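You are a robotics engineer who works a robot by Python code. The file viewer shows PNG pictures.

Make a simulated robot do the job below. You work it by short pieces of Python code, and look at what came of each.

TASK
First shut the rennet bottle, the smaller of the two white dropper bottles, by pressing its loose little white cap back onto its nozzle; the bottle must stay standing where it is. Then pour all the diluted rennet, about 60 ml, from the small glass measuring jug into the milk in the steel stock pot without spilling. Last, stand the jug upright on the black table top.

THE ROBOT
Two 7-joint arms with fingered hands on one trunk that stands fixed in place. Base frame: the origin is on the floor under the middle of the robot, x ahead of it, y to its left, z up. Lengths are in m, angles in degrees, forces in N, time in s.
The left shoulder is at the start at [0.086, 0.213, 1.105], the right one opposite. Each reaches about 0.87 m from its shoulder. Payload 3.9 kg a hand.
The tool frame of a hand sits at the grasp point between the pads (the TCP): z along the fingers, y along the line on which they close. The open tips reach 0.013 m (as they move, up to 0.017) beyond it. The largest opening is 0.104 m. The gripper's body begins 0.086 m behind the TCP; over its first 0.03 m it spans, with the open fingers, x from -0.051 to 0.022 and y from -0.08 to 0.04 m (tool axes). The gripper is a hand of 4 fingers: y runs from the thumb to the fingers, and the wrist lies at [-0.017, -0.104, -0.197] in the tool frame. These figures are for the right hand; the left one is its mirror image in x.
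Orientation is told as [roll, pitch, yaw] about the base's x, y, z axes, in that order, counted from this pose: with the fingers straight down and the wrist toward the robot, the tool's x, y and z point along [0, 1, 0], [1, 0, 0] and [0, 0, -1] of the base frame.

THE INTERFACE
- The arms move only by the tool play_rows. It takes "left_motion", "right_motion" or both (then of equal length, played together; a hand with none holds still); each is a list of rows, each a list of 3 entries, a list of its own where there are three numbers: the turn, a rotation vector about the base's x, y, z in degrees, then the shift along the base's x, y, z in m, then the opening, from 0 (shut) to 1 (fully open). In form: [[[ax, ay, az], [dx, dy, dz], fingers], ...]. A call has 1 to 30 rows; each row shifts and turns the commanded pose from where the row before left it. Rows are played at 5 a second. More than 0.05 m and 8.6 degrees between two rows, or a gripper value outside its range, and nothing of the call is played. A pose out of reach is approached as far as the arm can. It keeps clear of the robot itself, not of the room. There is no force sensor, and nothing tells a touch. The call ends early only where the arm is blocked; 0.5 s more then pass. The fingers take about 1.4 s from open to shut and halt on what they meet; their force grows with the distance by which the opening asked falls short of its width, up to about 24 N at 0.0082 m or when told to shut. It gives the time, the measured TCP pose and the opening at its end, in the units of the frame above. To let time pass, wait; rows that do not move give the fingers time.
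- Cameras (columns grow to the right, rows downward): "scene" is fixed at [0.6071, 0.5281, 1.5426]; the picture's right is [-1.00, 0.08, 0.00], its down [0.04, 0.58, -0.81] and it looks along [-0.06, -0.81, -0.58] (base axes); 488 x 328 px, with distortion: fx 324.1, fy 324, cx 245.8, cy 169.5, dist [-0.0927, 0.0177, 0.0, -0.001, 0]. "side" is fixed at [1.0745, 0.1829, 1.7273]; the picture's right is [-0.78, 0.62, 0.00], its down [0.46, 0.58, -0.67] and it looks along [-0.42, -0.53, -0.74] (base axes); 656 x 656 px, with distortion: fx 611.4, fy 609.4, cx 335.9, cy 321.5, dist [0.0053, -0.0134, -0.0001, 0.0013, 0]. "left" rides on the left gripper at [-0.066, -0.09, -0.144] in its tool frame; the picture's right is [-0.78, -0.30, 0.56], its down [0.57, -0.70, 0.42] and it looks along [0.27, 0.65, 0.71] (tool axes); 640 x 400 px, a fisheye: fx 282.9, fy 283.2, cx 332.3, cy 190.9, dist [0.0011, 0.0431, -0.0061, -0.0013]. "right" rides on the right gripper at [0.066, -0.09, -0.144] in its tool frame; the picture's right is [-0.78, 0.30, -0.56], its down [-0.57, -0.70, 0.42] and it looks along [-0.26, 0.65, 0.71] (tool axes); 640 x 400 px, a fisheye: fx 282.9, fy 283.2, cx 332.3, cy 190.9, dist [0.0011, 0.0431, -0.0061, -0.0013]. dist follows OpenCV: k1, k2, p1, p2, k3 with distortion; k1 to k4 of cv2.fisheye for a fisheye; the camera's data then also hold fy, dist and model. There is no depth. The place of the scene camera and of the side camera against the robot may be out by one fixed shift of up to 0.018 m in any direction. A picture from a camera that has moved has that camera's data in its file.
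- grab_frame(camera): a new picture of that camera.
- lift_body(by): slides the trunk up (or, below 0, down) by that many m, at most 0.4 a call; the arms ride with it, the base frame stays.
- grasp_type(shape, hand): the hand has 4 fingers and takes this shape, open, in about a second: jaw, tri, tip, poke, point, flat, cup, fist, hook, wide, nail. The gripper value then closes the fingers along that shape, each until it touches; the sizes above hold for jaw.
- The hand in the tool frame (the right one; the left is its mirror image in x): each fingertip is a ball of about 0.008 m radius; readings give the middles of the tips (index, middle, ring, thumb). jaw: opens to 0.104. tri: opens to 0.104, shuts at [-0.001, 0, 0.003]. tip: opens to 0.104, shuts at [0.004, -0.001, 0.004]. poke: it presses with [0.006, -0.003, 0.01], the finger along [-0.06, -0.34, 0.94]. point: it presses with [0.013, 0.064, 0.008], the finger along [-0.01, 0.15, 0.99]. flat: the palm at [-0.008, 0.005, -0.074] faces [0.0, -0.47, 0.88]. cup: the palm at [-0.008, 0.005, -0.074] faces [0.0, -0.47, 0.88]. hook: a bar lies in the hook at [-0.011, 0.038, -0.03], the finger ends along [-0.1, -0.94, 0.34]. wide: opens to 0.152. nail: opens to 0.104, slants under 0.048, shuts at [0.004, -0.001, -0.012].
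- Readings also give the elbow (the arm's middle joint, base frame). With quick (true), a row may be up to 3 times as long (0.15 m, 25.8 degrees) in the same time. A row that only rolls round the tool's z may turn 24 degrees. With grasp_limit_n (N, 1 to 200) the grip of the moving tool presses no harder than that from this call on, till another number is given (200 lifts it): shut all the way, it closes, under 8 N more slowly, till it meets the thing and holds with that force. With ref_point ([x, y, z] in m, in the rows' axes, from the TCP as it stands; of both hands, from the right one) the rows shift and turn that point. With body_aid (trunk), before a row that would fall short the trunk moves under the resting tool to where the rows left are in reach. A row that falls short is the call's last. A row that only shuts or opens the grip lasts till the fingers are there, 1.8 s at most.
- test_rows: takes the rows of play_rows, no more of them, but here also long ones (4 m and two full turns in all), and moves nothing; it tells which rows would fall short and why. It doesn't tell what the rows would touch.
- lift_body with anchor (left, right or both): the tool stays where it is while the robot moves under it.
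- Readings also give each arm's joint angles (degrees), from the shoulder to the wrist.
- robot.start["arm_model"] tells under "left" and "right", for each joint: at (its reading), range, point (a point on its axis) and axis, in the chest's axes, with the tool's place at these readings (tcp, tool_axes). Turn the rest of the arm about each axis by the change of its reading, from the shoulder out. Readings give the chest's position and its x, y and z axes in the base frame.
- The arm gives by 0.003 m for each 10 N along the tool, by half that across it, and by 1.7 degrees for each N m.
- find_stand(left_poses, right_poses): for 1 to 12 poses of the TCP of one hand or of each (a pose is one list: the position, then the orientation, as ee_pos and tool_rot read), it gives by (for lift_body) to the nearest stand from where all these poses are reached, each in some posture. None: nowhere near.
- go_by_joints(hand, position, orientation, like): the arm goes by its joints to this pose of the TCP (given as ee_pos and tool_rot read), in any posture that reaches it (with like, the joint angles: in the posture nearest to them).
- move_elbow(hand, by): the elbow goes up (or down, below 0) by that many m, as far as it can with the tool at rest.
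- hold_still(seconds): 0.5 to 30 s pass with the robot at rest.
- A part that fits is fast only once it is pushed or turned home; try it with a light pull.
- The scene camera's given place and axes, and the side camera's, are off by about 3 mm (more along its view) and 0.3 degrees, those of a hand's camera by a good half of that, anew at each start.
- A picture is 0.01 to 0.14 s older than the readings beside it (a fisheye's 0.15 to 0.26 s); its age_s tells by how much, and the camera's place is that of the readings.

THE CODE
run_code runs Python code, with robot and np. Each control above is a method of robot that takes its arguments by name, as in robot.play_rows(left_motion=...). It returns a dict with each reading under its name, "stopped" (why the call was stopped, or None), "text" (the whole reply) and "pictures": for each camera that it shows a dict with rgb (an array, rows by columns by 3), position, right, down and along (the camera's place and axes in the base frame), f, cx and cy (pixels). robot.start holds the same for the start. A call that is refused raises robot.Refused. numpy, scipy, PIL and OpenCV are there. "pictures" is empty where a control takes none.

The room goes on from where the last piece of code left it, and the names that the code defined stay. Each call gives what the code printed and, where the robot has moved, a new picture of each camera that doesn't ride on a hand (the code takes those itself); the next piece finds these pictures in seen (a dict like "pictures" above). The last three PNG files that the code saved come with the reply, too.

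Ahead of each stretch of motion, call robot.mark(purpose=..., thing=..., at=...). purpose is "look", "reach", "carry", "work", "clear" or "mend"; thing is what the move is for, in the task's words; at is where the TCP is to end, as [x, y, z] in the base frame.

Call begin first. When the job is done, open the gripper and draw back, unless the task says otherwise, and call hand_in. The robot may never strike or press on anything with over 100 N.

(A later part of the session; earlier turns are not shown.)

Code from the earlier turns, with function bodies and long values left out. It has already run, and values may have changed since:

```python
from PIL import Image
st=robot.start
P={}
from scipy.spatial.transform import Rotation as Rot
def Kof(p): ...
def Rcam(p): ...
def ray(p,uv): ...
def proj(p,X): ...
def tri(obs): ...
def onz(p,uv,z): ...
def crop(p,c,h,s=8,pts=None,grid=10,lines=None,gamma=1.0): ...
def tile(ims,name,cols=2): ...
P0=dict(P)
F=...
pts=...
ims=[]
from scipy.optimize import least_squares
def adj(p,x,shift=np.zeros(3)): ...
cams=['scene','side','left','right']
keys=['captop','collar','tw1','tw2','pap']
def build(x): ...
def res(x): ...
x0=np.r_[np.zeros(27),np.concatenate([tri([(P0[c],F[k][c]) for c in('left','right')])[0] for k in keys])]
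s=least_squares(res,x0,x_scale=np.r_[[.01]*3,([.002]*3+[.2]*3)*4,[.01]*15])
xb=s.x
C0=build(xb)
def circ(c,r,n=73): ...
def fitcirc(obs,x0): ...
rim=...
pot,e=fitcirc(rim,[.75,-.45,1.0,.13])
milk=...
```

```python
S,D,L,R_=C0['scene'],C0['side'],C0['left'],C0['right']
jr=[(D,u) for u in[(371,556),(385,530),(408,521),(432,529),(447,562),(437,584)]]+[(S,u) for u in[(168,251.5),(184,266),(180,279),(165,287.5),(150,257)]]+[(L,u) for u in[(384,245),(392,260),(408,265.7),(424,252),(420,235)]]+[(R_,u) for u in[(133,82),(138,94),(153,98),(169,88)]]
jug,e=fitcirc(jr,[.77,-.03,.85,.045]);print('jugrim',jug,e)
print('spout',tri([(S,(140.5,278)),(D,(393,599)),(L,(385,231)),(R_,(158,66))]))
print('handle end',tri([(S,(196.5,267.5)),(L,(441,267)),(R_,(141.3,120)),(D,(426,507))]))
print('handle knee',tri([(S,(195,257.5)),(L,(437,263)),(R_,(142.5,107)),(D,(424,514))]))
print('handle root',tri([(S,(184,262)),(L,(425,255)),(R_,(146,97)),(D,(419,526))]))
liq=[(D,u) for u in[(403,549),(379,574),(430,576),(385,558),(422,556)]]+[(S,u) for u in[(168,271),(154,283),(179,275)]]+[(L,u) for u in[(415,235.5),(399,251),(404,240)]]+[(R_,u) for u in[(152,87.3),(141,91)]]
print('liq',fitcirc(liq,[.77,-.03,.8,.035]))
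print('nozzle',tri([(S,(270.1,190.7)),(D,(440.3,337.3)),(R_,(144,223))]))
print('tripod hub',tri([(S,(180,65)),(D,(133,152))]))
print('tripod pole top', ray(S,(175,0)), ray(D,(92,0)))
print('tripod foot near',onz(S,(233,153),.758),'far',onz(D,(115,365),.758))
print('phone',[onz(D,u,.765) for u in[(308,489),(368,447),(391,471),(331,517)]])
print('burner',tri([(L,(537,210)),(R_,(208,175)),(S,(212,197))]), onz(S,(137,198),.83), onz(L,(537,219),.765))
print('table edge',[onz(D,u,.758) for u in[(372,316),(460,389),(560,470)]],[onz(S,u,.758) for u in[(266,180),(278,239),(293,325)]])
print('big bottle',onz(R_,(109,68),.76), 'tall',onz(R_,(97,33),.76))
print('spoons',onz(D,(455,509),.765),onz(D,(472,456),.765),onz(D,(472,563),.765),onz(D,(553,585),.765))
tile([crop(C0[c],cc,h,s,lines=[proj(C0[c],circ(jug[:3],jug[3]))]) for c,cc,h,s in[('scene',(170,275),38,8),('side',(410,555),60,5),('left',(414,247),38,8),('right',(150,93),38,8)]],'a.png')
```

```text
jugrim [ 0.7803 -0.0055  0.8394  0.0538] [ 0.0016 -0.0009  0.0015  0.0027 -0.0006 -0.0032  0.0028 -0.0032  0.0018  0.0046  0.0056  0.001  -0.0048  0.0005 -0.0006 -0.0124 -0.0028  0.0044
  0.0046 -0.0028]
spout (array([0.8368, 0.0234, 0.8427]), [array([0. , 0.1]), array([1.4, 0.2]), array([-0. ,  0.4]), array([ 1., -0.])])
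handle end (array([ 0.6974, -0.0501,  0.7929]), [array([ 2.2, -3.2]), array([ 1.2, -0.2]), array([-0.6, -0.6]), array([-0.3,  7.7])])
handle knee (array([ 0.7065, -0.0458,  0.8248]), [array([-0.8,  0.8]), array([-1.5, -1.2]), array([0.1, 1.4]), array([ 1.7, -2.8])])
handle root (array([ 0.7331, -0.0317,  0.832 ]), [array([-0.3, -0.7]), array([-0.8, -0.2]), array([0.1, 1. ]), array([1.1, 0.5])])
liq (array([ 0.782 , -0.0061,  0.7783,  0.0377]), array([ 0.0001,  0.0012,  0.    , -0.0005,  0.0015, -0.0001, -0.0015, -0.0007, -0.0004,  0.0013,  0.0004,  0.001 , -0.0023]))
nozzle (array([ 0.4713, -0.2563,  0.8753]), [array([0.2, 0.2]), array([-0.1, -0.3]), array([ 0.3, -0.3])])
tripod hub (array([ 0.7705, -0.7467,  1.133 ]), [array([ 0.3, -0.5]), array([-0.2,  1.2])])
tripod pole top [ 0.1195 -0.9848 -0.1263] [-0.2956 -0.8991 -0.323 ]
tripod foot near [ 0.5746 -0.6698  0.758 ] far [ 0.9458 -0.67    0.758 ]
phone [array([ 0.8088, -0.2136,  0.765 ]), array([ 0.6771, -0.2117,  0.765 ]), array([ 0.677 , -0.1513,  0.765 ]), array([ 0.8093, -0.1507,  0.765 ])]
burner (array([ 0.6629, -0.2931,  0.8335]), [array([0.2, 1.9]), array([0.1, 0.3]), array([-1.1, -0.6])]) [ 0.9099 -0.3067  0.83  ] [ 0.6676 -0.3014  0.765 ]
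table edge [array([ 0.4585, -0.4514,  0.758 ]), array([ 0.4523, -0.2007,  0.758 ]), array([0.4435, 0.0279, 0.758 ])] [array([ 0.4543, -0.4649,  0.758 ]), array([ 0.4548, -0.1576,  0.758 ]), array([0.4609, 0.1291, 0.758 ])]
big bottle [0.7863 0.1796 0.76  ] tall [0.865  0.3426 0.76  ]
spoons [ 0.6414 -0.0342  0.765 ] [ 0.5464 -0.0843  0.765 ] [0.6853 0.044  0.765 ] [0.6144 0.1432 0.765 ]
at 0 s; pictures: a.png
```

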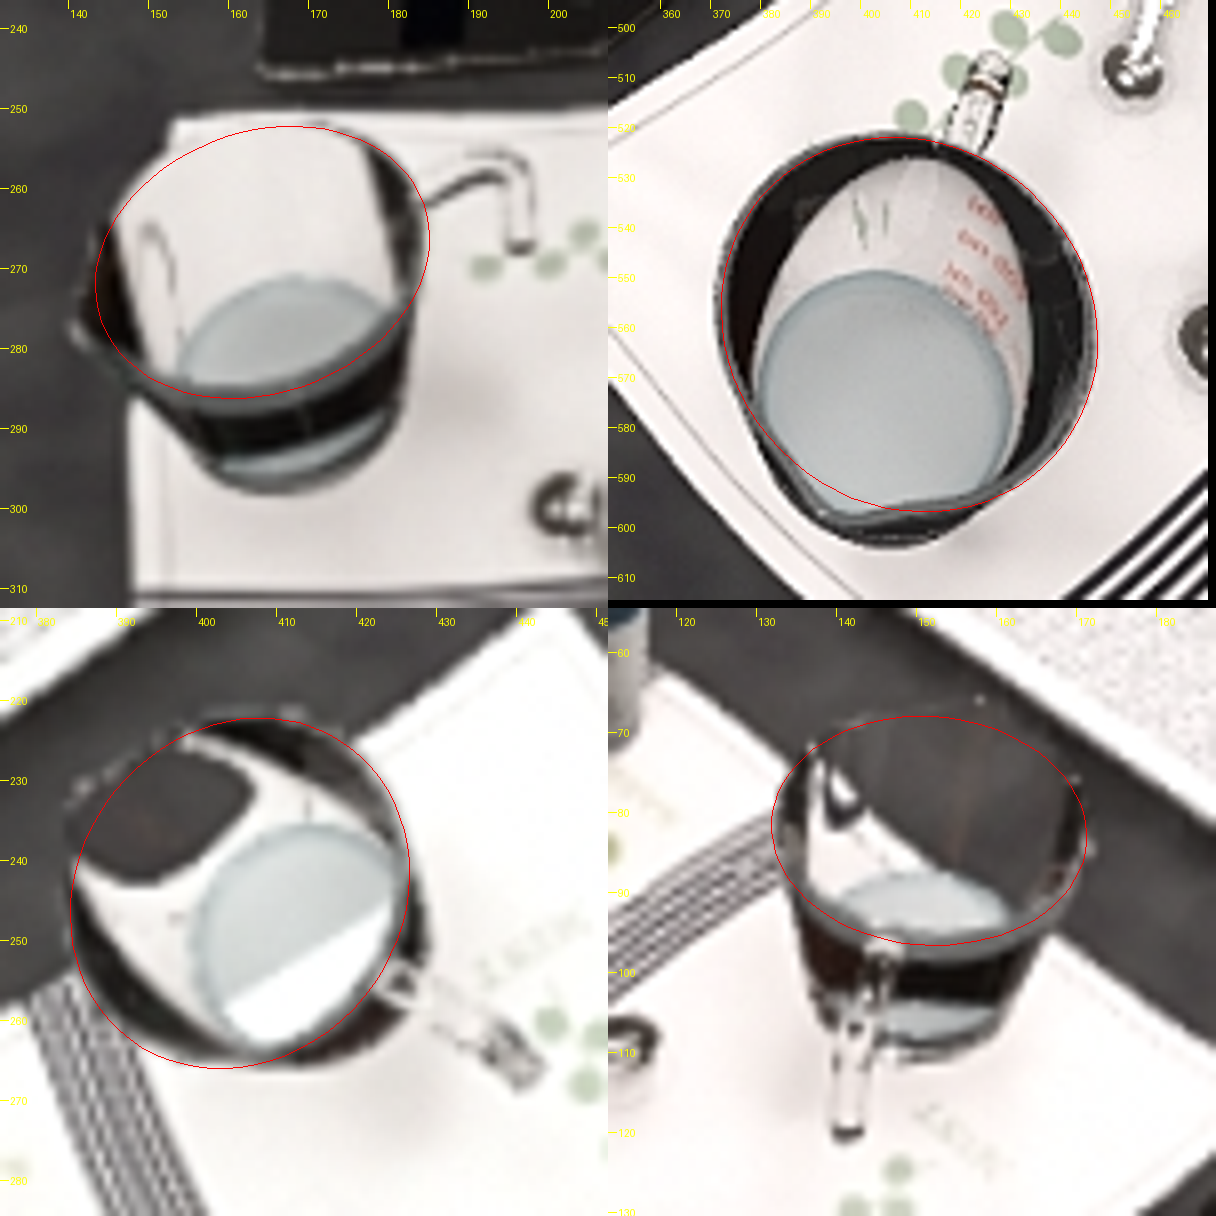

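```python
from scipy.spatial.transform import Slerp
from scipy.interpolate import CubicSpline, PchipInterpolator
R0=np.array([[0,1,0],[1,0,0],[0,0,-1.]]).T
def Rrpy(r): return Rot.from_euler('xyz',r,degrees=True).as_matrix()@R0
def rpy(R): return Rot.from_matrix(R@R0.T).as_euler('xyz',degrees=True)
def Rz(a): return Rot.from_euler('z',a,degrees=True).as_matrix()
def Rgrip(psi,th):
    # fingers point to azimuth psi, th below the horizontal; thumb on the left
    p,t=np.radians([psi,th]); z=np.array([np.cos(p)*np.cos(t),np.sin(p)*np.cos(t),-np.sin(t)]); y=np.array([np.sin(p),-np.cos(p),0]); return np.stack([np.cross(y,z),y,z],1)
cmd=dict(p=np.array(st['right_ee_pos']),R=Rrpy(st['right_tool_rot']),g=1.0)
def torows(poses,c=None):
    c=c or cmd; p,R=c['p'],c['R']; rows=[]
    for q,Q,g in poses:
        rows.append([Rot.from_matrix(Q@R.T).as_rotvec(degrees=True).tolist(),(np.array(q)-p).tolist(),float(np.clip(g,0,1))]); p,R=np.array(q),Q
    return rows
def ease(n,a=0.3):
    t=(np.arange(n)+.5)/n; v=np.minimum(1,np.minimum(t,1-t)/a); v=np.sin(v*np.pi/2); return np.cumsum(v)/v.sum()
def line(p1,R1,g1,n,c=None,a=0.3):
    c=c or cmd; sl=Slerp([0,1],Rot.from_matrix([c['R'],R1]))
    return [(c['p']+(np.array(p1)-c['p'])*s,sl(min(s,1)).as_matrix(),c['g']+(g1-c['g'])*s) for s in ease(n,a)]
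def show(r):
    print('t',r['clock'],'stopped',r['stopped'],'pos',r['right_ee_pos'],'rot',r['right_tool_rot'],'w',r['right_width'],'cmd',cmd['p'],rpy(cmd['R']))
    print(' tips',r['right_fingertips'],'\n q',r['right_joint angles'],'elbow',r['right_elbow'],'chest',r['chest position'])
def play(poses,**kw):
    global last
    rows=torows(poses)
    r=robot.play_rows(right_motion=rows,**kw); last=r
    cmd.update(p=np.array(poses[-1][0]),R=poses[-1][1],g=poses[-1][2]); show(r)
    if r['stopped']: print(r['text'])
    return r
def test(poses):
    r=robot.test_rows(right_motion=torows(poses)); print(r['text'][:1500]); return r
cap=np.array([0.5486,-0.317]); bot=np.array([0.471,-0.2563])
poses=[([*cap,.83],Rrpy([0,0,45]),.4),([*cap,.772],Rrpy([0,0,45]),.4),([*cap,.91],Rrpy([0,0,30]),0),([*bot,.91],Rrpy([0,0,-20]),0),([*bot,.87],Rrpy([0,0,-20]),0),([*bot,.97],Rrpy([0,0,-20]),1),
([.72,-.04,.92],Rgrip(27.5,55),1),([.781,-.006,.812],Rgrip(27.5,55),1),([.74,-.04,.93],Rgrip(27.5,55),1),([.58,-.25,1.05],Rgrip(50,55),1),([.58,-.45,1.17],Rgrip(70,55),1),([.72,-.47,1.17],Rgrip(100,90),1),([.76,-.47,1.16],Rgrip(115,115),1),([.76,-.47,1.16],Rgrip(120,165),1)]
r=test(poses)
def flat(p): return [*map(float,p[0]),*map(float,rpy(p[1]))]
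print(robot.find_stand(right_poses=[flat(p) for p in poses[6:]])['text'])
```

```text
right hand would fall short: row 12, 13 (row 12: the arm is stretched; short by 0.021 m and 7.0 degrees; another posture of the arm reaches the last pose; with body_aid the robot looks for a place from which the rows are in reach)
right fingertips at the last pose, as now bent (base frame): [[0.811, -0.441, 1.147], [0.815, -0.446, 1.169], [0.815, -0.449, 1.194], [0.708, -0.501, 1.16]]
by: None
at 0 s; pictures: scene, side
```

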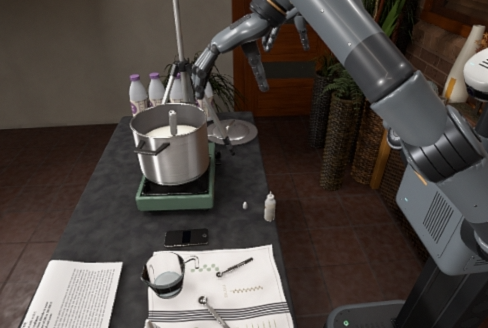

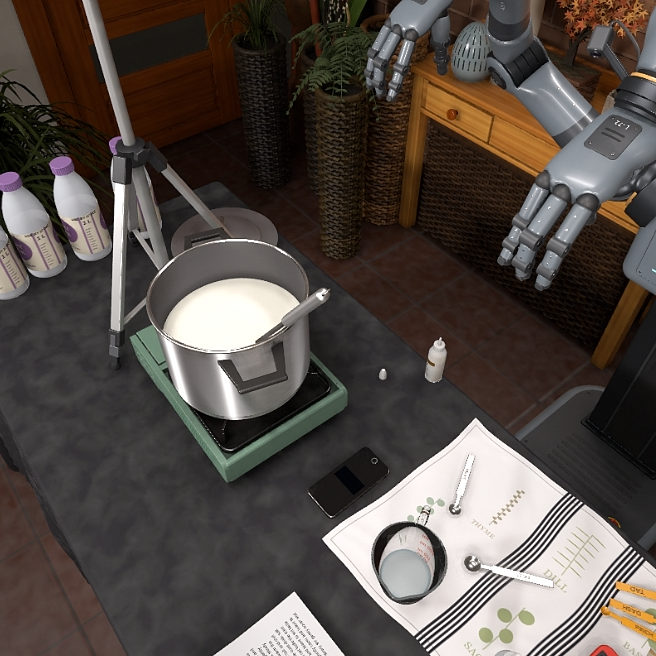

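```python
robot.mark(purpose='reach',thing='little white cap of the rennet bottle',at=[0.5486,-0.317,0.768])
r=robot.grasp_type(shape='tri',hand='right'); show(r)
r=play(line([*cap,.825],Rrpy([0,0,45]),.42,17))
def grab(c): 
    return robot.grab_frame(camera=c)['pictures'][c]
import time
time.sleep(.4)
H1=grab('right'); r1=r
Image.fromarray(H1['rgb']).resize((1280,800),Image.LANCZOS).save('r.png')
print(proj(H1,[*cap,.7807]),proj(H1,[*cap,.758]),proj(H1,[*bot,.875]))
```

```text
t 0.9 stopped None pos [0.4145, -0.442, 1.2713] rot [0.0, 0.0, 0.0] w 0.1039 cmd [ 0.4148 -0.4418  1.2713] [0. 0. 0.]
 tips [[0.0119, 0.0593, 0.0031], [-0.0112, 0.06, 0.0041], [-0.0303, -0.0074, -0.0524], [0.0, -0.0599, 0.0013]] 
 q [31.9, 109.0, 22.4, 95.2, 107.3, -103.9, 20.3] elbow [0.0949, -0.4879, 1.1937] chest [0.0, 0.0003, 1.0722]
t 4.8 stopped None pos [0.5494, -0.3195, 0.8239] rot [-0.2, 0.1, 44.9] w 0.0437 cmd [ 0.5486 -0.317   0.825 ] [ 0.  0. 45.]
 tips [[0.0094, 0.0296, 0.0038], [-0.0106, 0.03, 0.0035], [-0.0305, -0.0065, -0.0549], [-0.0002, -0.0302, 0.0035]] 
 q [12.5, 60.6, -4.5, 111.9, 77.5, -72.8, -18.9] elbow [0.1507, -0.4671, 0.9386] chest [0.0002, 0.0004, 1.0726]
[297.7445 263.8173] [285.0987 269.6614] [206.4724 114.085 ]
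at 5 s; pictures: scene, side, r.png
```

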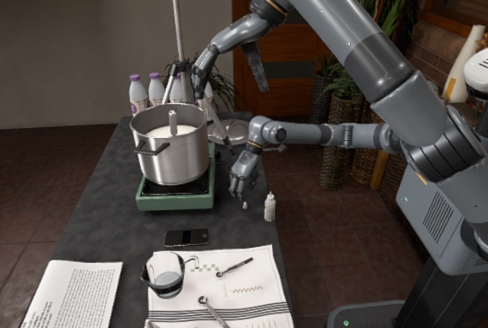

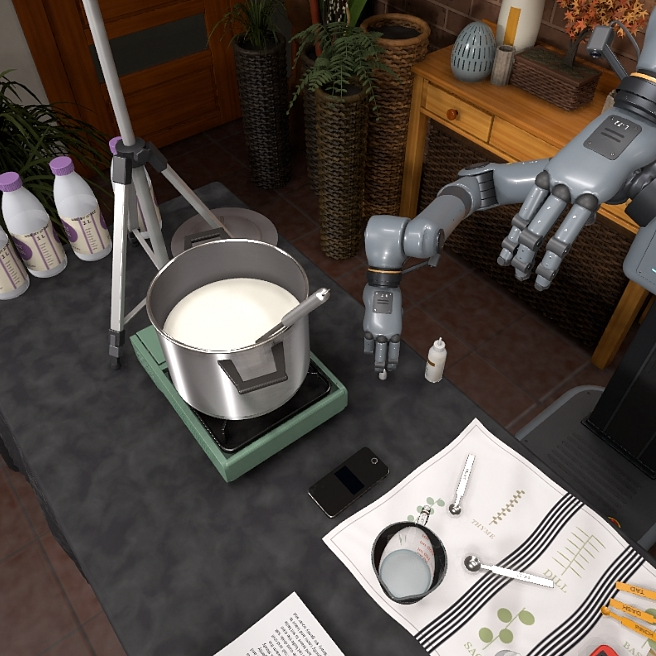

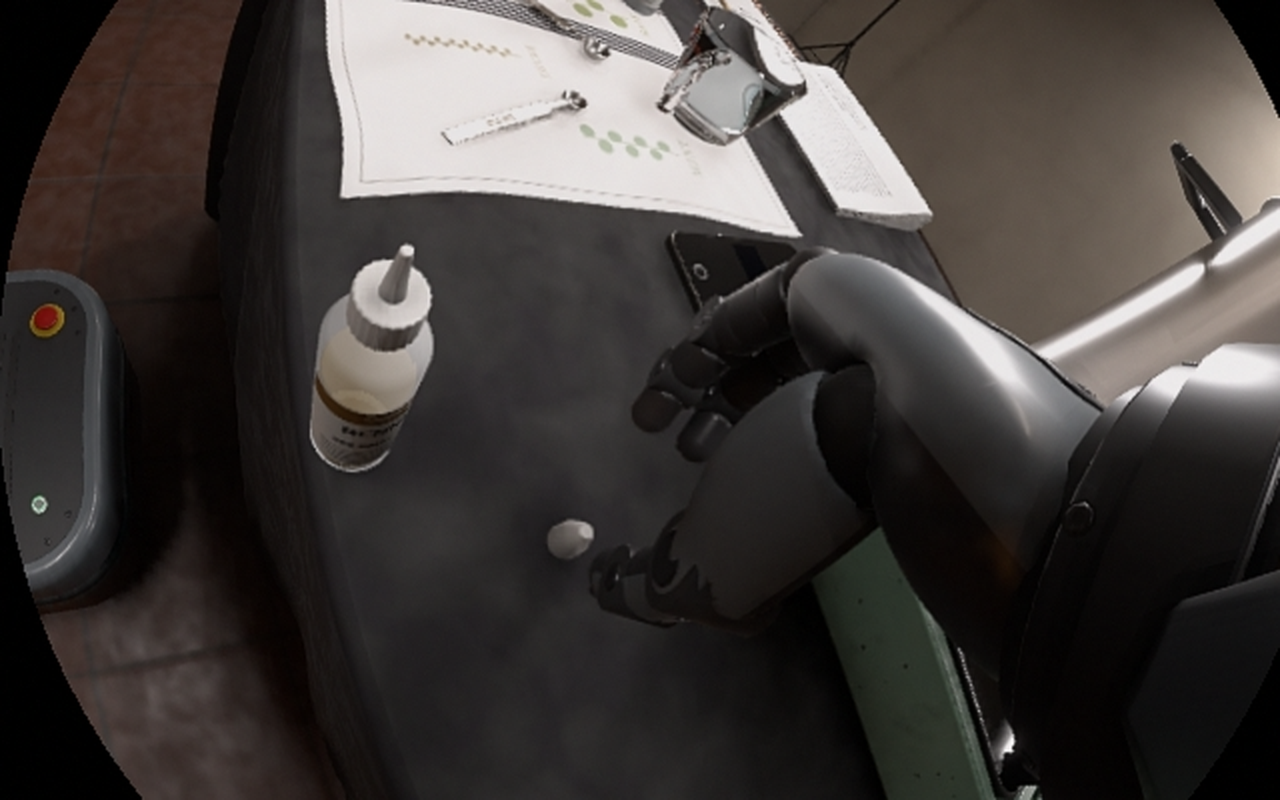

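```python
def tipsW(r,h='right'): return np.array(r[h+'_ee_pos'])+np.array(r[h+'_fingertips'])@Rrpy(r[h+'_tool_rot']).T
H1b=grab('right'); print(H1b['position'],H1['position'],H1b['along'],H1['along'])
r=robot.grab_frame(camera='right'); print({k:v for k,v in r.items() if k.startswith('right')})
tile([crop(H1b,(290,272),25,12,grid=5,gamma=.7),crop(H1b,(195,150),37,8,grid=10),crop(H1b,(180,215),30,10),crop(H1b,(325,250),60,5,gamma=.5,pts=proj(H1b,tipsW(r)))],'a.png')
tile([crop(H1b,(171,98),15,20,grid=5),crop(H1b,(400,117),15,20,grid=5),crop(H1b,(365,40),50,6),crop(H1b,(430,90),50,6)],'b.png')
```

```text
[ 0.438  -0.3322  0.968 ] [ 0.438  -0.3322  0.968 ] [ 0.6475  0.2688 -0.7131] [ 0.6475  0.2688 -0.7131]
{}
Traceback (most recent call last):
  File "code9", line 5, in <module>
    tile([crop(H1b,(290,272),25,12,grid=5,gamma=.7),crop(H1b,(195,150),37,8,grid=10),crop(H1b,(180,215),30,10),crop(H1b,(325,250),60,5,gamma=.5,pts=proj(H1b,tipsW(r)))],'a.png')
                                                                                                                                                             ~~~~~^^^
  File "code9", line 2, in tipsW
    def tipsW(r,h='right'): return np.array(r[h+'_ee_pos'])+np.array(r[h+'_fingertips'])@Rrpy(r[h+'_tool_rot']).T
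                                            ~^^^^^^^^^^^^^
KeyError: 'right_ee_pos'
at 5 s; pictures: none, as the robot has not moved
```

```python
print(r['text'])
tile([crop(H1b,(290,272),25,12,grid=5,gamma=.7),crop(H1b,(195,150),37,8,grid=10),crop(H1b,(180,215),30,10),crop(H1b,(325,250),60,5,gamma=.5,pts=proj(H1b,tipsW(r1)))],'a.png')
tile([crop(H1b,(171,98),15,20,grid=5),crop(H1b,(400,117),15,20,grid=5),crop(H1b,(365,40),50,6),crop(H1b,(430,90),50,6)],'b.png')
print(Rrpy(r1['right_tool_rot']).T@(H1b['position']-r1['right_ee_pos']))
```

```text
taken
[ 0.0691 -0.0881 -0.1442]
at 5 s; pictures: a.png, b.png
```

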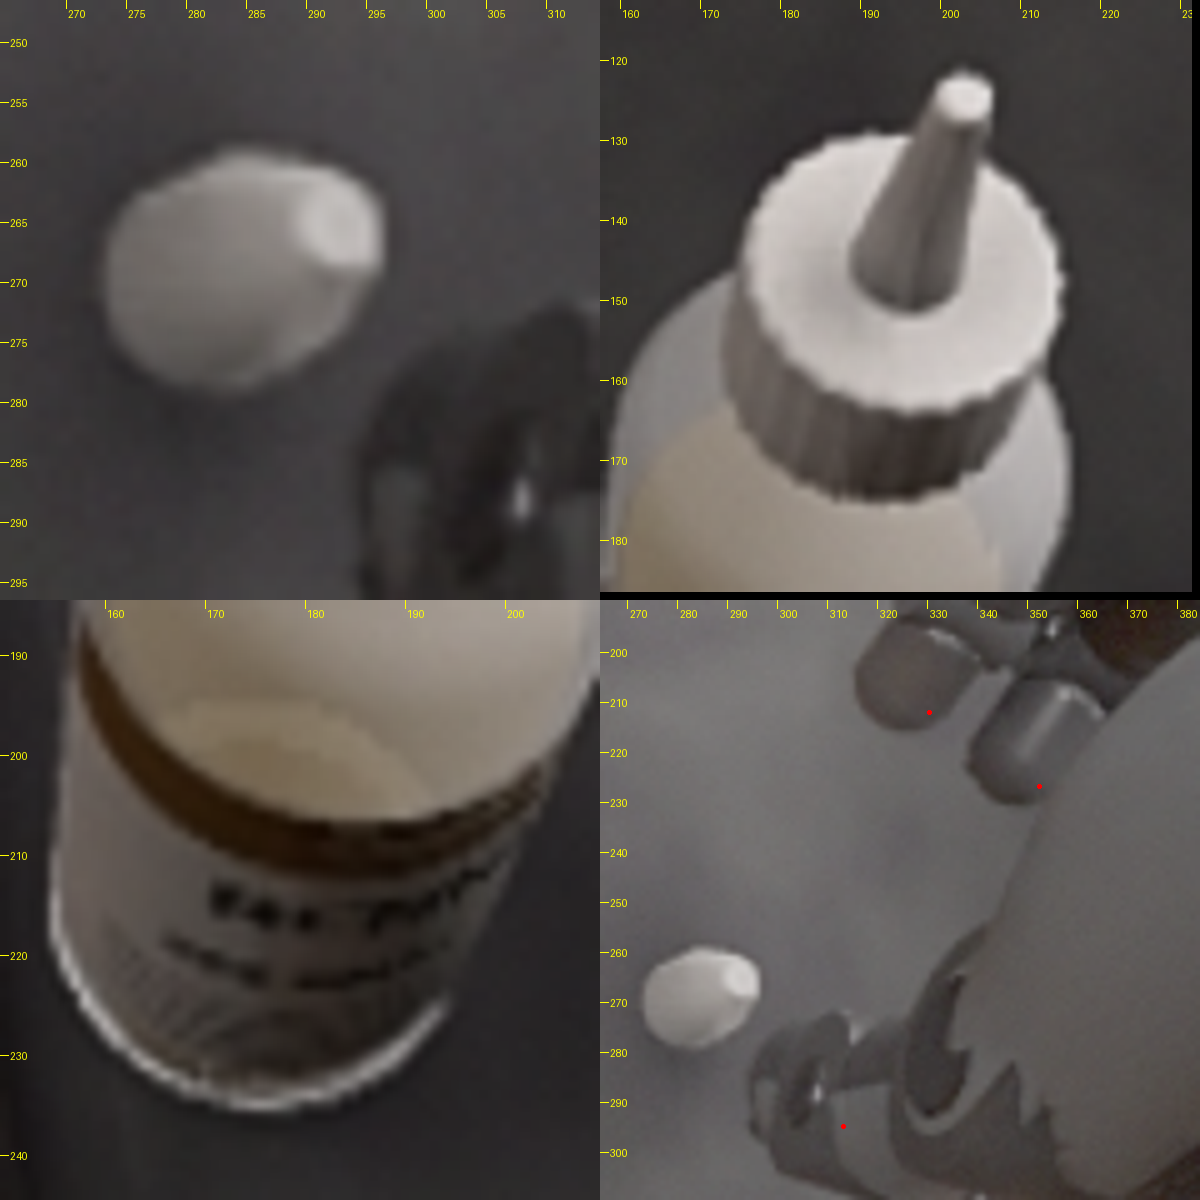

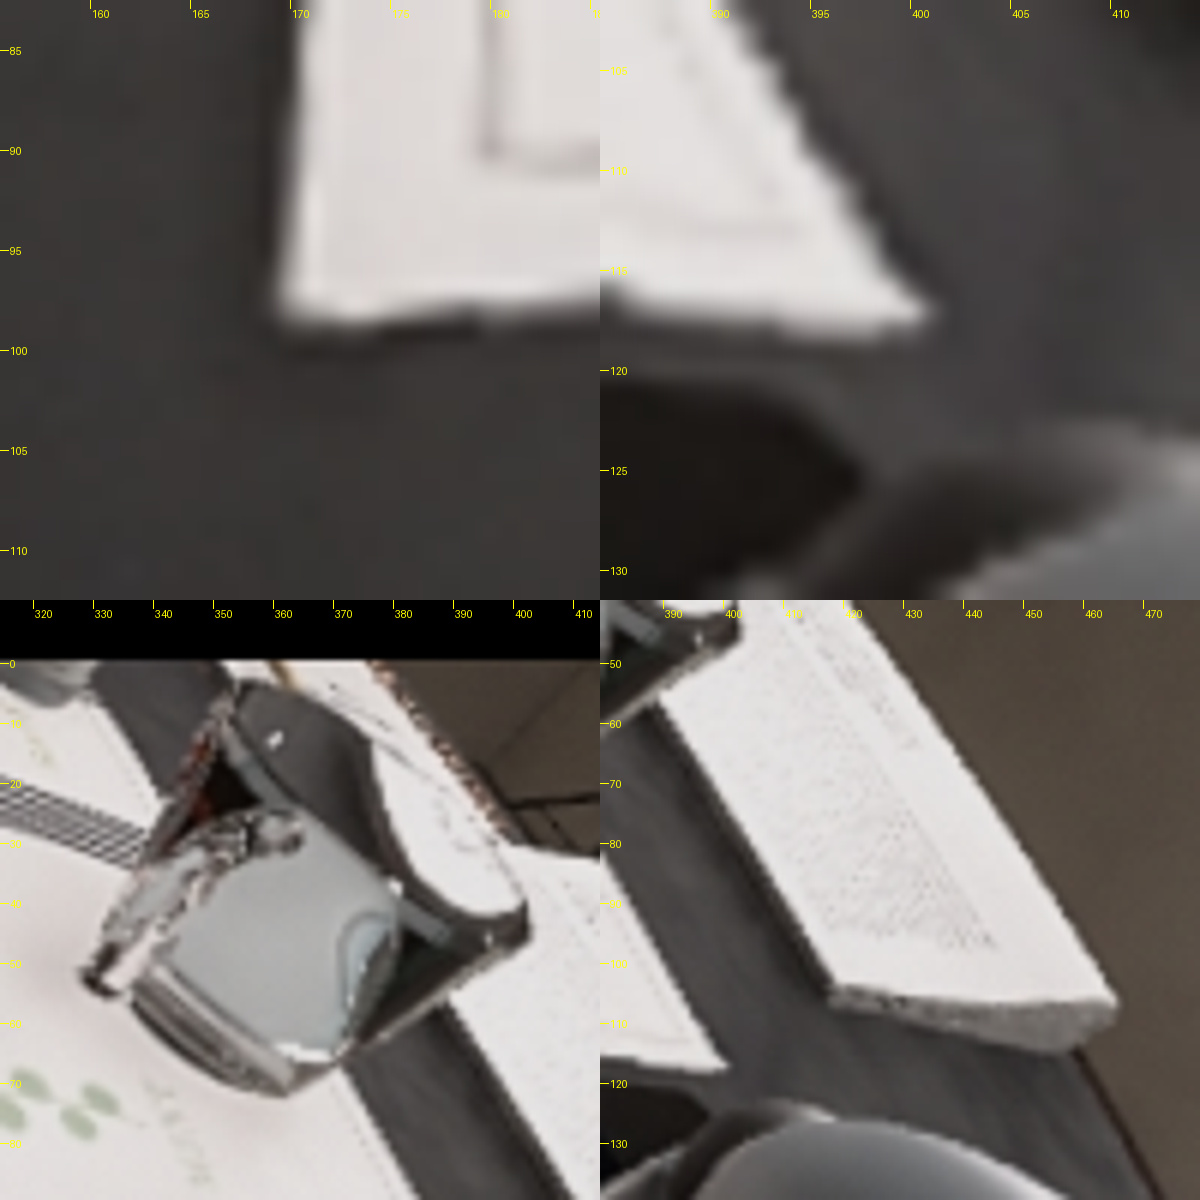

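```python
CP=np.array([0.066,-0.09,-0.144])
CR=Rot.from_matrix([Rrpy([0,0,0]).T@Rcam(P0['right']),Rrpy([0,0,45]).T@Rcam(H1b)]); print(CR.as_matrix()); CR=CR.mean().as_matrix()
def toolcam(x=np.zeros(6),p=None):
    q=dict(p or H1b); q.update(position=CP.copy(),right=CR[:,0],down=CR[:,1],along=CR[:,2]); return adj(q,x)
def toolpose(p):
    R=Rcam(p)@CR.T; return p['position']-R@CP,R
def worldcam(p,x,n=np.zeros(6)):
    t,R=toolpose(p); c=toolcam(x,p); q=dict(p)
    R=Rot.from_rotvec(np.radians(n[3:])).as_matrix()@R; t=t+n[:3]
    q.update(position=t+R@c['position'],right=R@c['right'],down=R@c['down'],along=R@c['along']); return q
print(proj(toolcam(),r1['right_fingertips']),toolpose(H1b)[0],toolpose(P0['right'])[0])
F['nozzle']=dict(scene=(270.1,190.9),side=(440.3,337.5))
F['captop']['H1']=(292.6,264.8); F['collar']['H1']=(195.5,146.2); F['nozzle']['H1']=(203.1,124.6); F['tw1']['H1']=(169.4,98.7); F['tw2']['H1']=(401.3,117.6); F['pap']['H1']=(417.5,103)
keys=['captop','collar','nozzle','tw1','tw2','pap']
HP={'right':P0['right'],'H1':H1b}
tipobs=[(r1['right_fingertips'][0],(325.6,205.5)),(r1['right_fingertips'][1],(348,220.5))]
def solveBA():
    hk=list(HP); n0=27+6*len(hk)
    def build(x):
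        C={'scene':adj(P0['scene'],x[3:9],x[:3]),'side':adj(P0['side'],x[9:15],x[:3]),'left':adj(P0['left'],x[15:21])}
        for i,k in enumerate(hk): C[k]=worldcam(HP[k],x[21:27],x[27+6*i:33+6*i])
        return C
    def res(x):
        C=build(x);r=list(x[:3]/0.012)
        for i,s in enumerate([1,1,.7,.6]): r+=list(x[3+6*i:6+6*i]/(0.0025*s))+list(x[6+6*i:9+6*i]/(0.25*s))
        for i in range(len(hk)): r+=list(x[27+6*i:30+6*i]/.0007)+list(x[30+6*i:33+6*i]/.1)
        X=dict(zip(keys,x[n0:].reshape(-1,3)))
        for k in keys:
            for c,uv in F[k].items(): r+=list((proj(C[c],X[k])-uv)/(0.4 if c in('scene','side','left','right') else .6))
        r+=list((X['collar']-X['nozzle'])[:2]/.0002)
        tc=toolcam(x[21:27])
        for t,uv in tipobs: r+=list((proj(tc,t)-uv)/1.0)
        return r
    x0=np.r_[np.zeros(n0),np.concatenate([tri([(C0[c],F[k][c]) for c in('scene','side')])[0] for k in keys])]
    s=least_squares(res,x0,x_scale='jac');x=s.x
    X=dict(zip(keys,x[n0:].reshape(-1,3)));C=build(x)
    sd=np.sqrt(np.diag(np.linalg.inv(s.jac.T@s.jac)))
    print('cost',s.cost,'shift',x[:3]);print(x[3:n0].reshape(-1,6))
    for j,k in enumerate(keys): print(k,X[k],sd[n0+3*j:n0+3*j+3],{c:np.round(proj(C[c],X[k])-uv,1).tolist() for c,uv in F[k].items()})
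    return X,C,x[21:27]
X,C1,mount=solveBA()
h=C1['H1']
def fitz(obs,c):
    s=least_squares(lambda x:[np.linalg.norm(onz(p,uv,x[0])[:2]-c)-x[1] for p,uv in obs],[.758,.01]);return s.x,s.fun
print('cap base',fitz([(h,u) for u in[(273.2,270),(275,275.5),(282,279.5),(275,263.5)]],X['captop'][:2]))
print('bottle base',fitz([(h,u) for u in[(154.5,217),(162,230),(176,235.5),(188,232),(194,226)]],X['collar'][:2]))
print('collar r',[np.linalg.norm(onz(h,u,X['collar'][2])-X['collar']) for u in[(175.5,144),(215.3,148),(196,163.8),(192,129)]])
print('nozzle r',[np.linalg.norm(onz(h,u,X['collar'][2])-X['collar']) for u in[(188.7,145),(202.8,147),(196,151.6)]],[np.linalg.norm(onz(h,u,X['nozzle'][2])-X['nozzle']) for u in[(199.5,124.5),(206.6,125)]])
```

```text
[[[-0.7765 -0.5725 -0.2631]
  [ 0.2972 -0.701   0.6483]
  [-0.5556  0.4253  0.7145]]

 [[-0.7742 -0.5735 -0.2678]
  [ 0.2958 -0.7019  0.6479]
  [-0.5596  0.4224  0.7131]]]
[[327.9306 206.876 ]
 [349.9155 221.7019]
 [425.5894 255.4499]
 [310.1847 289.1478]] [ 0.5486 -0.3156  0.8242] [ 0.4144 -0.4402  1.2706]
cost 11.881657362731053 shift [ 0.0052  0.0105 -0.0104]
[[ 0.     -0.0006 -0.001   0.0272 -0.0823 -0.1046]
 [ 0.0002  0.0011  0.0005  0.1449  0.0368 -0.0655]
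 [ 0.0007  0.0015 -0.0014  0.2207  0.0339  0.0025]
 [-0.001  -0.001  -0.001  -0.0897 -0.0838  0.0033]
 [ 0.0001 -0.0002  0.0001 -0.0158 -0.0585  0.0683]
 [-0.0003 -0.0001  0.0001 -0.0128  0.0059 -0.0557]]
captop [ 0.5504 -0.3172  0.7716] [0.0013 0.0009 0.002 ] {'scene': [0.1, 0.1], 'side': [-0.0, 0.0], 'left': [-0.0, 0.2], 'right': [0.2, 0.2], 'H1': [0.2, -0.2]}
collar [ 0.4721 -0.2557  0.8482] [0.0011 0.001  0.0017] {'scene': [0.1, -0.0], 'side': [0.0, 0.0], 'left': [-0.1, -0.4], 'right': [0.1, -0.1], 'H1': [-0.1, 0.0]}
nozzle [ 0.4721 -0.2557  0.8662] [0.0011 0.001  0.0016] {'scene': [0.3, 0.3], 'side': [-0.0, -0.1], 'H1': [-0.0, -0.1]}
tw1 [ 0.4791 -0.1369  0.7512] [0.0012 0.0013 0.0019] {'scene': [-0.6, -0.3], 'side': [0.1, 0.1], 'left': [-0.2, 0.1], 'right': [0.2, 0.2], 'H1': [-0.3, -0.1]}
tw2 [ 0.8469 -0.1324  0.7537] [0.0021 0.0014 0.0021] {'scene': [-0.2, -0.2], 'side': [-0.2, -0.1], 'left': [-0.0, 0.3], 'right': [-0.0, -0.2], 'H1': [-0.3, 0.1]}
pap [ 0.9298 -0.0913  0.7605] [0.0024 0.0016 0.0022] {'scene': [0.2, 0.2], 'side': [0.1, 0.1], 'left': [0.2, -0.1], 'right': [-0.4, -0.4], 'H1': [0.7, 0.6]}
cap base (array([0.7504, 0.0082]), array([-0.0002,  0.0002,  0.0003, -0.0002]))
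bottle base (array([0.7535, 0.0173]), array([-0.0004, -0.0002,  0.0002,  0.0002,  0.0003]))
collar r [np.float64(0.010283191521631426), np.float64(0.010590203456619575), np.float64(0.01016384208426103), np.float64(0.01068485195579608)]
nozzle r [np.float64(0.0035090885123365547), np.float64(0.003899062044468319), np.float64(0.0031804431426112837)] [np.float64(0.0017009450625886677), np.float64(0.0016786706148039724)]
at 5 s; pictures: none, as the robot has not moved
```

```python
cap=X['captop'][:2]; bot=X['nozzle'][:2]
Rg=Rrpy([0,0,45]); pg=np.array([*cap,.765])-Rg@np.array([-0.0008,0.0015,0])
robot.mark(purpose='reach',thing='little white cap of the rennet bottle',at=pg.tolist())
r2=play(line(pg,Rg,.3,7))
time.sleep(.5)
H2=grab('right'); h=worldcam(H2,mount); print(toolpose(H2)[0],rpy(toolpose(H2)[1]))
def caplines(p,c,z): return [proj(p,circ([*c,z],.008)),proj(p,circ([*c,z+.021],.0037))]
tile([crop(h,(325,250),60,6,gamma=.55,pts=proj(toolcam(mount),r2['right_fingertips']),lines=caplines(h,cap,.7506)),crop(h,(150,110),90,4,pts=[proj(h,X['nozzle']),proj(h,X['collar'])])],'a.png')
```

```text
t 6.6 stopped None pos [0.5485, -0.3171, 0.7652] rot [-0.2, 0.1, 44.9] w 0.0317 cmd [ 0.5488 -0.3177  0.765 ] [ 0.  0. 45.]
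 tips [[0.009, 0.0234, 0.0037], [-0.011, 0.0241, 0.0039], [-0.0305, -0.0065, -0.0549], [-0.0002, -0.0247, 0.0032]] 
 q [9.8, 57.3, -8.6, 108.8, 73.4, -67.3, -22.6] elbow [0.1423, -0.4612, 0.9211] chest [0.0001, 0.0004, 1.0726]
[ 0.5486 -0.3159  0.765 ] [-0.1284  0.0443 44.8947]
at 7 s; pictures: scene, side, a.png
```

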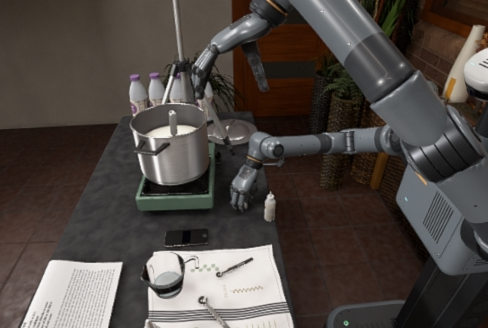

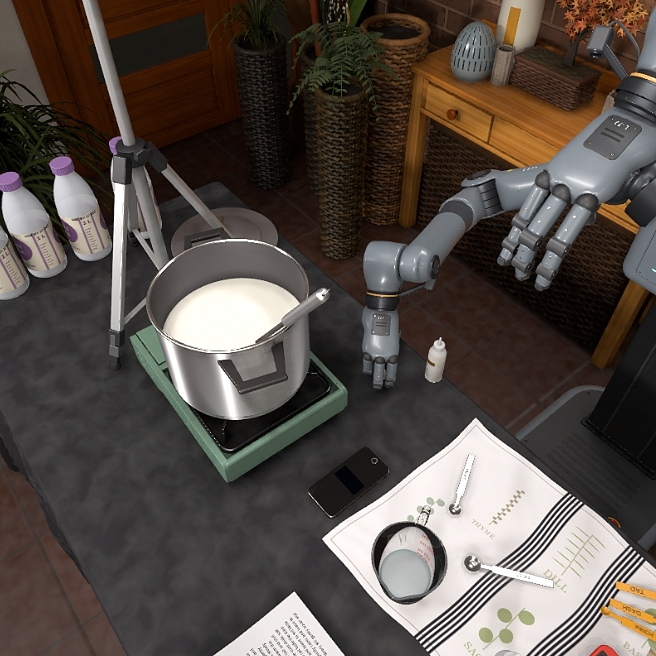

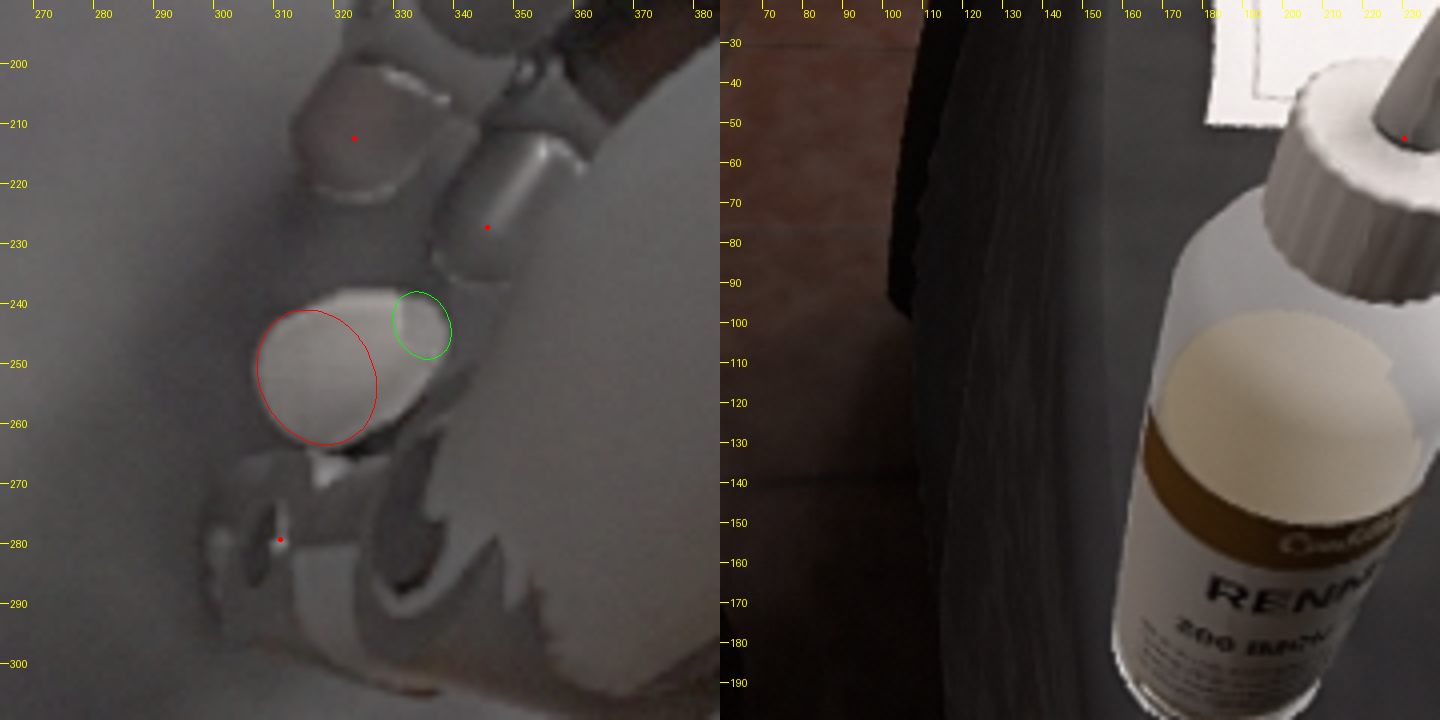

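```python
tile([crop(h,(232,45),45,10,grid=5,pts=[proj(h,X['nozzle']),proj(h,X['collar'])],lines=[proj(h,circ(X['collar'],.0104))]),crop(h,(190,130),90,5)],'a.png')
print(proj(h,[X['nozzle'],X['collar'],X['tw1'],X['tw2']]))
```

```text
[[250.6686  12.754 ]
 [230.6166  54.2127]
 [180.1609  51.2686]
 [425.6765  97.4371]]
at 7 s; pictures: a.png
```

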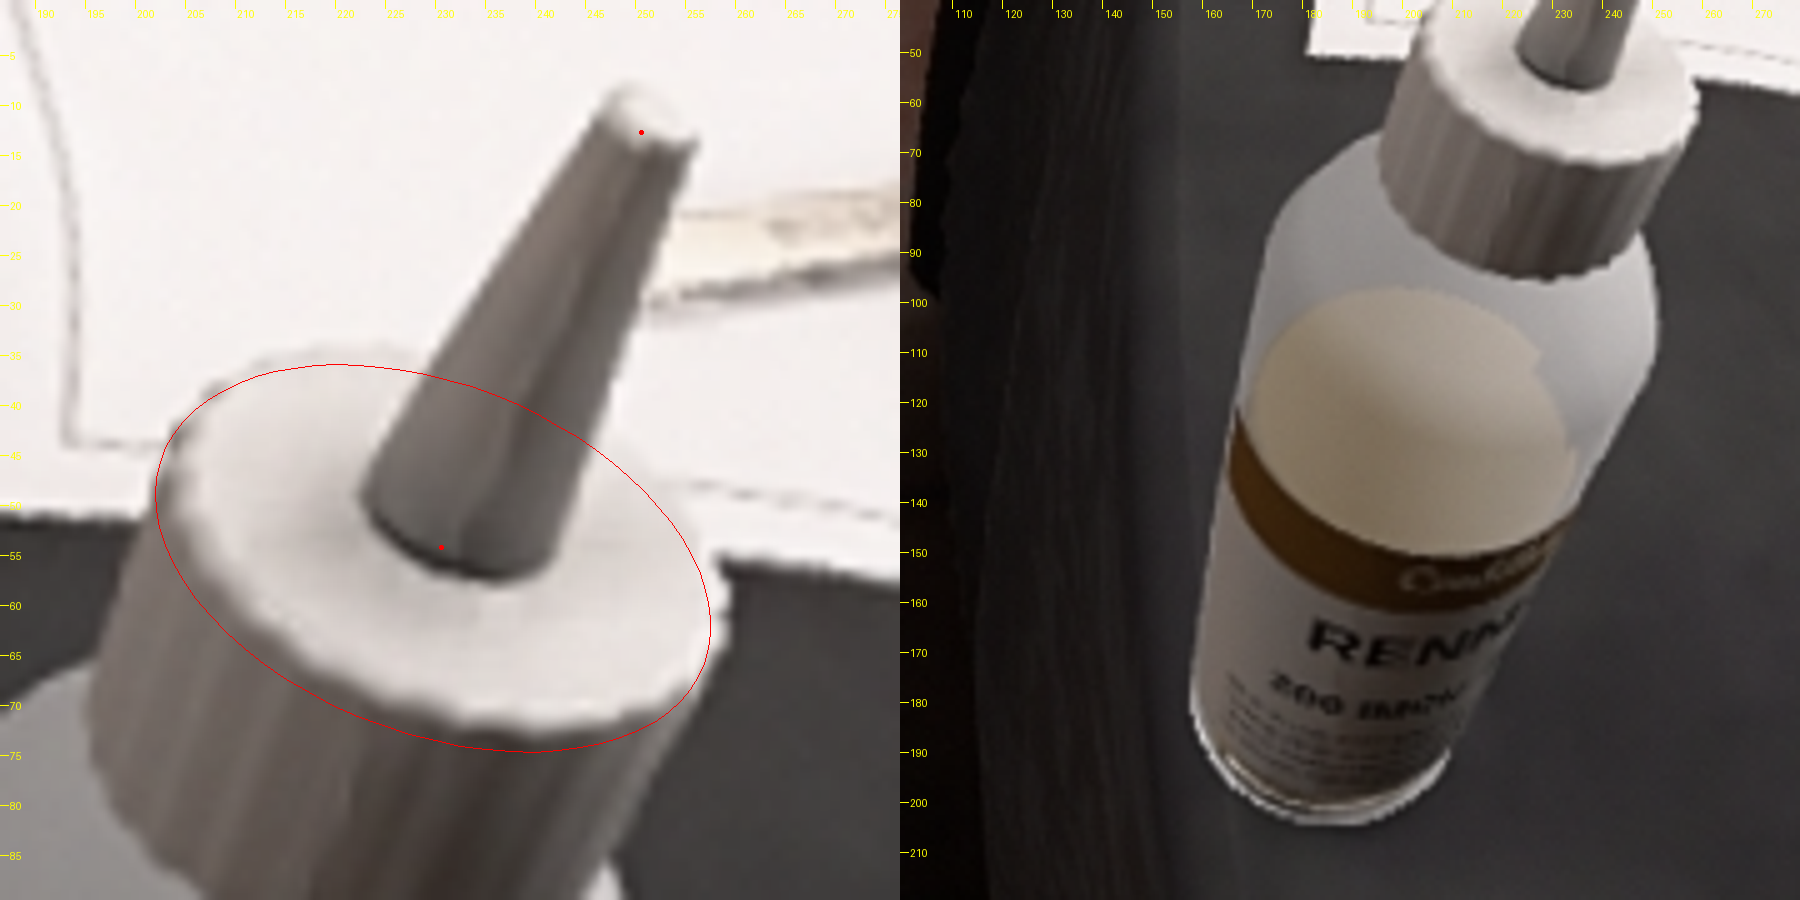

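```python
HP['H2']=H2; F['nozzle']['H2']=(251.5,11.3); F['collar']['H2']=(232,52); F['tw1']['H2']=(180.6,50.8); F['captop']['H2']=(334.5,243.7)
tipobs+=[(r2['right_fingertips'][0],(323.5,212)),(r2['right_fingertips'][1],(346.5,227))]
X,C1,mount=solveBA()
r3=play([(cmd['p'],cmd['R'],0.0)],grasp_limit_n=12)
time.sleep(.5)
H3=grab('right'); h=worldcam(H3,mount); print(toolpose(H3)[0],rpy(toolpose(H3)[1]))
cap=X['captop'][:2]; bot=X['nozzle'][:2]; zt=X['captop'][2]-.021
tile([crop(h,(325,245),45,10,gamma=.55,pts=proj(toolcam(mount),r3['right_fingertips']),lines=caplines(h,cap,zt))],'a.png',1)
```

```text
cost 13.316772458827435 shift [ 0.0052  0.0103 -0.0101]
[[ 0.     -0.0006 -0.001   0.0416 -0.0704 -0.0989]
 [ 0.0002  0.0011  0.0006  0.1581  0.0351 -0.0663]
 [ 0.0007  0.0014 -0.0014  0.2195  0.0383 -0.0018]
 [-0.001  -0.0011 -0.0008 -0.0918 -0.0868  0.007 ]
 [ 0.0002 -0.0002  0.0001 -0.0133 -0.0595  0.0611]
 [-0.0002  0.0001  0.0003 -0.0146  0.0258 -0.0772]
 [-0.0001 -0.0001 -0.0001 -0.0007 -0.0256  0.0282]]
captop [ 0.5502 -0.3173  0.7713] [0.0012 0.0007 0.0016] {'scene': [0.2, 0.2], 'side': [-0.0, 0.1], 'left': [-0.0, 0.3], 'right': [0.2, 0.3], 'H1': [-0.0, 0.1], 'H2': [0.3, -0.2]}
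collar [ 0.4721 -0.2558  0.8487] [0.001  0.0008 0.0013] {'scene': [0.1, -0.1], 'side': [0.1, -0.1], 'left': [-0.1, -0.4], 'right': [0.1, -0.1], 'H1': [0.1, -0.3], 'H2': [-0.2, 0.2]}
nozzle [ 0.4721 -0.2558  0.8663] [0.001  0.0008 0.0012] {'scene': [0.3, 0.3], 'side': [-0.0, -0.1], 'H1': [-0.0, -0.0], 'H2': [0.1, 0.0]}
tw1 [ 0.4791 -0.137   0.7513] [0.001  0.0011 0.0015] {'scene': [-0.6, -0.3], 'side': [0.1, 0.1], 'left': [-0.2, 0.1], 'right': [0.2, 0.2], 'H1': [-0.3, -0.0], 'H2': [-0.1, -0.1]}
tw2 [ 0.8469 -0.1325  0.7536] [0.0019 0.0012 0.0019] {'scene': [-0.2, -0.2], 'side': [-0.2, -0.1], 'left': [-0.0, 0.3], 'right': [-0.0, -0.2], 'H1': [-0.3, 0.1]}
pap [ 0.9298 -0.0915  0.7604] [0.0022 0.0014 0.002 ] {'scene': [0.2, 0.2], 'side': [0.1, 0.1], 'left': [0.2, -0.1], 'right': [-0.4, -0.4], 'H1': [0.7, 0.6]}
t 8.1 stopped None pos [0.5485, -0.3171, 0.7656] rot [-0.2, 0.1, 45.1] w 0.0056 cmd [ 0.5488 -0.3177  0.765 ] [ 0.  0. 45.]
 tips [[0.0078, 0.0084, 0.0039], [-0.0107, 0.0092, 0.0038], [-0.03, -0.0065, -0.0546], [0.0002, -0.0144, 0.0026]] 
 q [9.8, 57.3, -8.6, 108.8, 73.4, -67.3, -22.6] elbow [0.1423, -0.4612, 0.9211] chest [0.0, 0.0003, 1.0726]
[ 0.5487 -0.316   0.7654] [-0.1541  0.0317 44.902 ]
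at 8 s; pictures: scene, side, a.png
```

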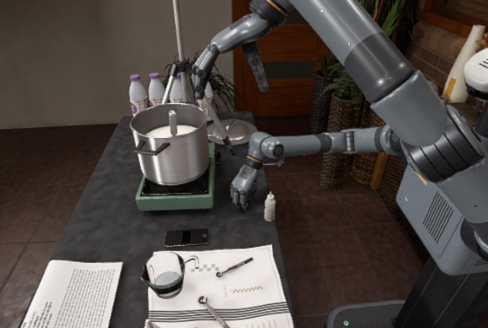

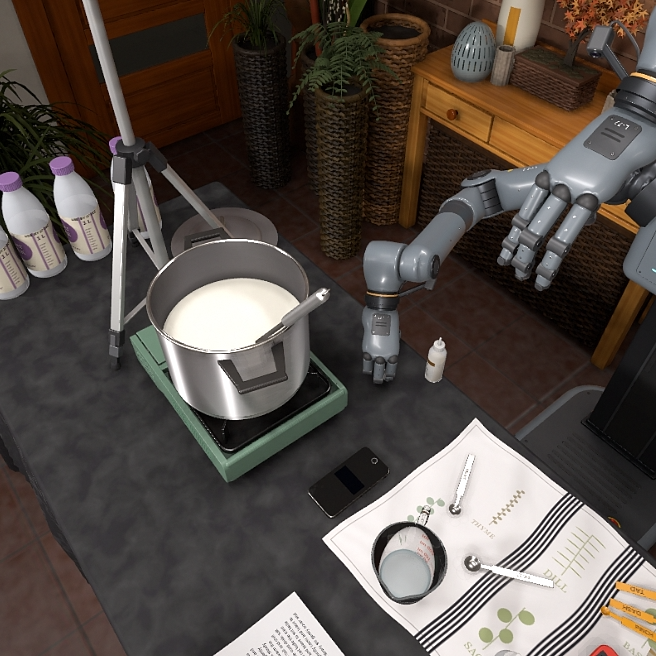

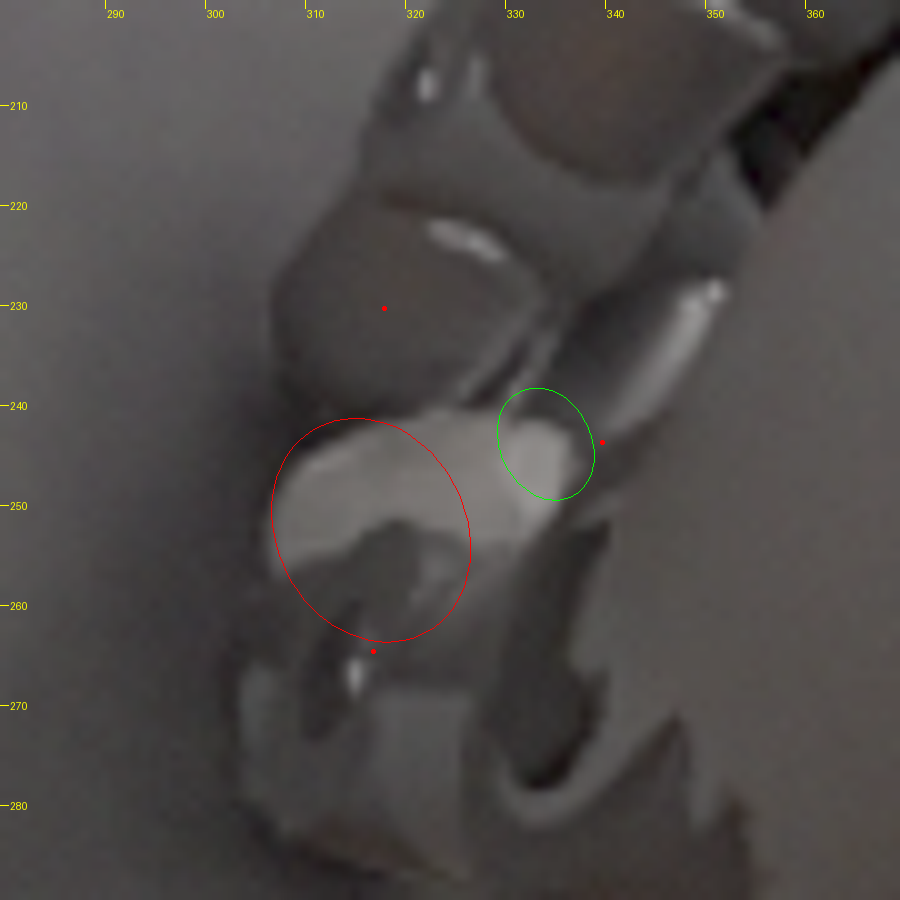

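```python
def sm(s,a,b):
    t=np.clip((s-a)/(b-a),0,1); return t*t*(3-2*t)
capT=np.array([-0.0018,-0.0007,0.0])
Rb=Rrpy([0,0,-40]); pb=np.array([*bot,.893])-Rb@capT
p0=cmd['p'].copy(); n=20; poses=[]
for i in range(1,n+1):
    s=i/n
    z=p0[2]+(0.905-p0[2])*sm(s,0,.55)+(pb[2]-.905)*sm(s,.7,1)
    xy=p0[:2]+(pb[:2]-p0[:2])*sm(s,.3,.95)
    poses.append((np.r_[xy,z],Rrpy([0,0,45-85*sm(s,.15,1)]),0.0))
print(np.max([np.linalg.norm(r[0]) for r in torows(poses)]))
t=test(poses)
if 'short' not in t['text']:
    robot.mark(purpose='carry',thing='little white cap of the rennet bottle',at=pb.tolist())
    r4=play(poses)
    time.sleep(.6)
    H4=grab('right'); h=worldcam(H4,mount); print(toolpose(H4)[0],rpy(toolpose(H4)[1]))
    def fx(c):
        q=dict(C1[c]); q['rgb']=grab(c)['rgb']; return q
    s4,d4=fx('scene'),fx('side')
    tile([crop(h,(310,255),45,8,gamma=.7,pts=proj(h,[X['nozzle'],X['collar']])),crop(d4,(440,335),24,15,grid=5,gamma=.8,pts=proj(d4,[X['nozzle'],X['collar']])),crop(s4,(270,188),18,20,grid=5,gamma=.8,pts=proj(s4,[X['nozzle'],X['collar']]))],'a.png',2)
```

```text
7.491349480968857
every row is in reach
right fingertips at the last pose, as now bent (base frame): [[0.484, -0.255, 0.889], [0.473, -0.269, 0.889], [0.448, -0.273, 0.948], [0.462, -0.245, 0.89]]
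t 12.6 stopped None pos [0.4745, -0.2553, 0.8932] rot [-0.1, 0.0, -40.1] w 0.0036 cmd [ 0.4738 -0.2548  0.893 ] [  0.   0. -40.]
 tips [[0.0075, 0.0078, 0.0039], [-0.0113, 0.0096, 0.005], [-0.0301, -0.0036, -0.0643], [0.0001, -0.0126, 0.0025]] 
 q [24.1, 60.6, -26.5, 140.8, 33.1, -115.5, 91.8] elbow [0.1942, -0.46, 0.9506] chest [0.0004, 0.0002, 1.0732]
[ 0.4745 -0.2524  0.8918] [ -0.0612  -0.0244 -39.9686]
at 13 s; pictures: scene, side, a.png
```

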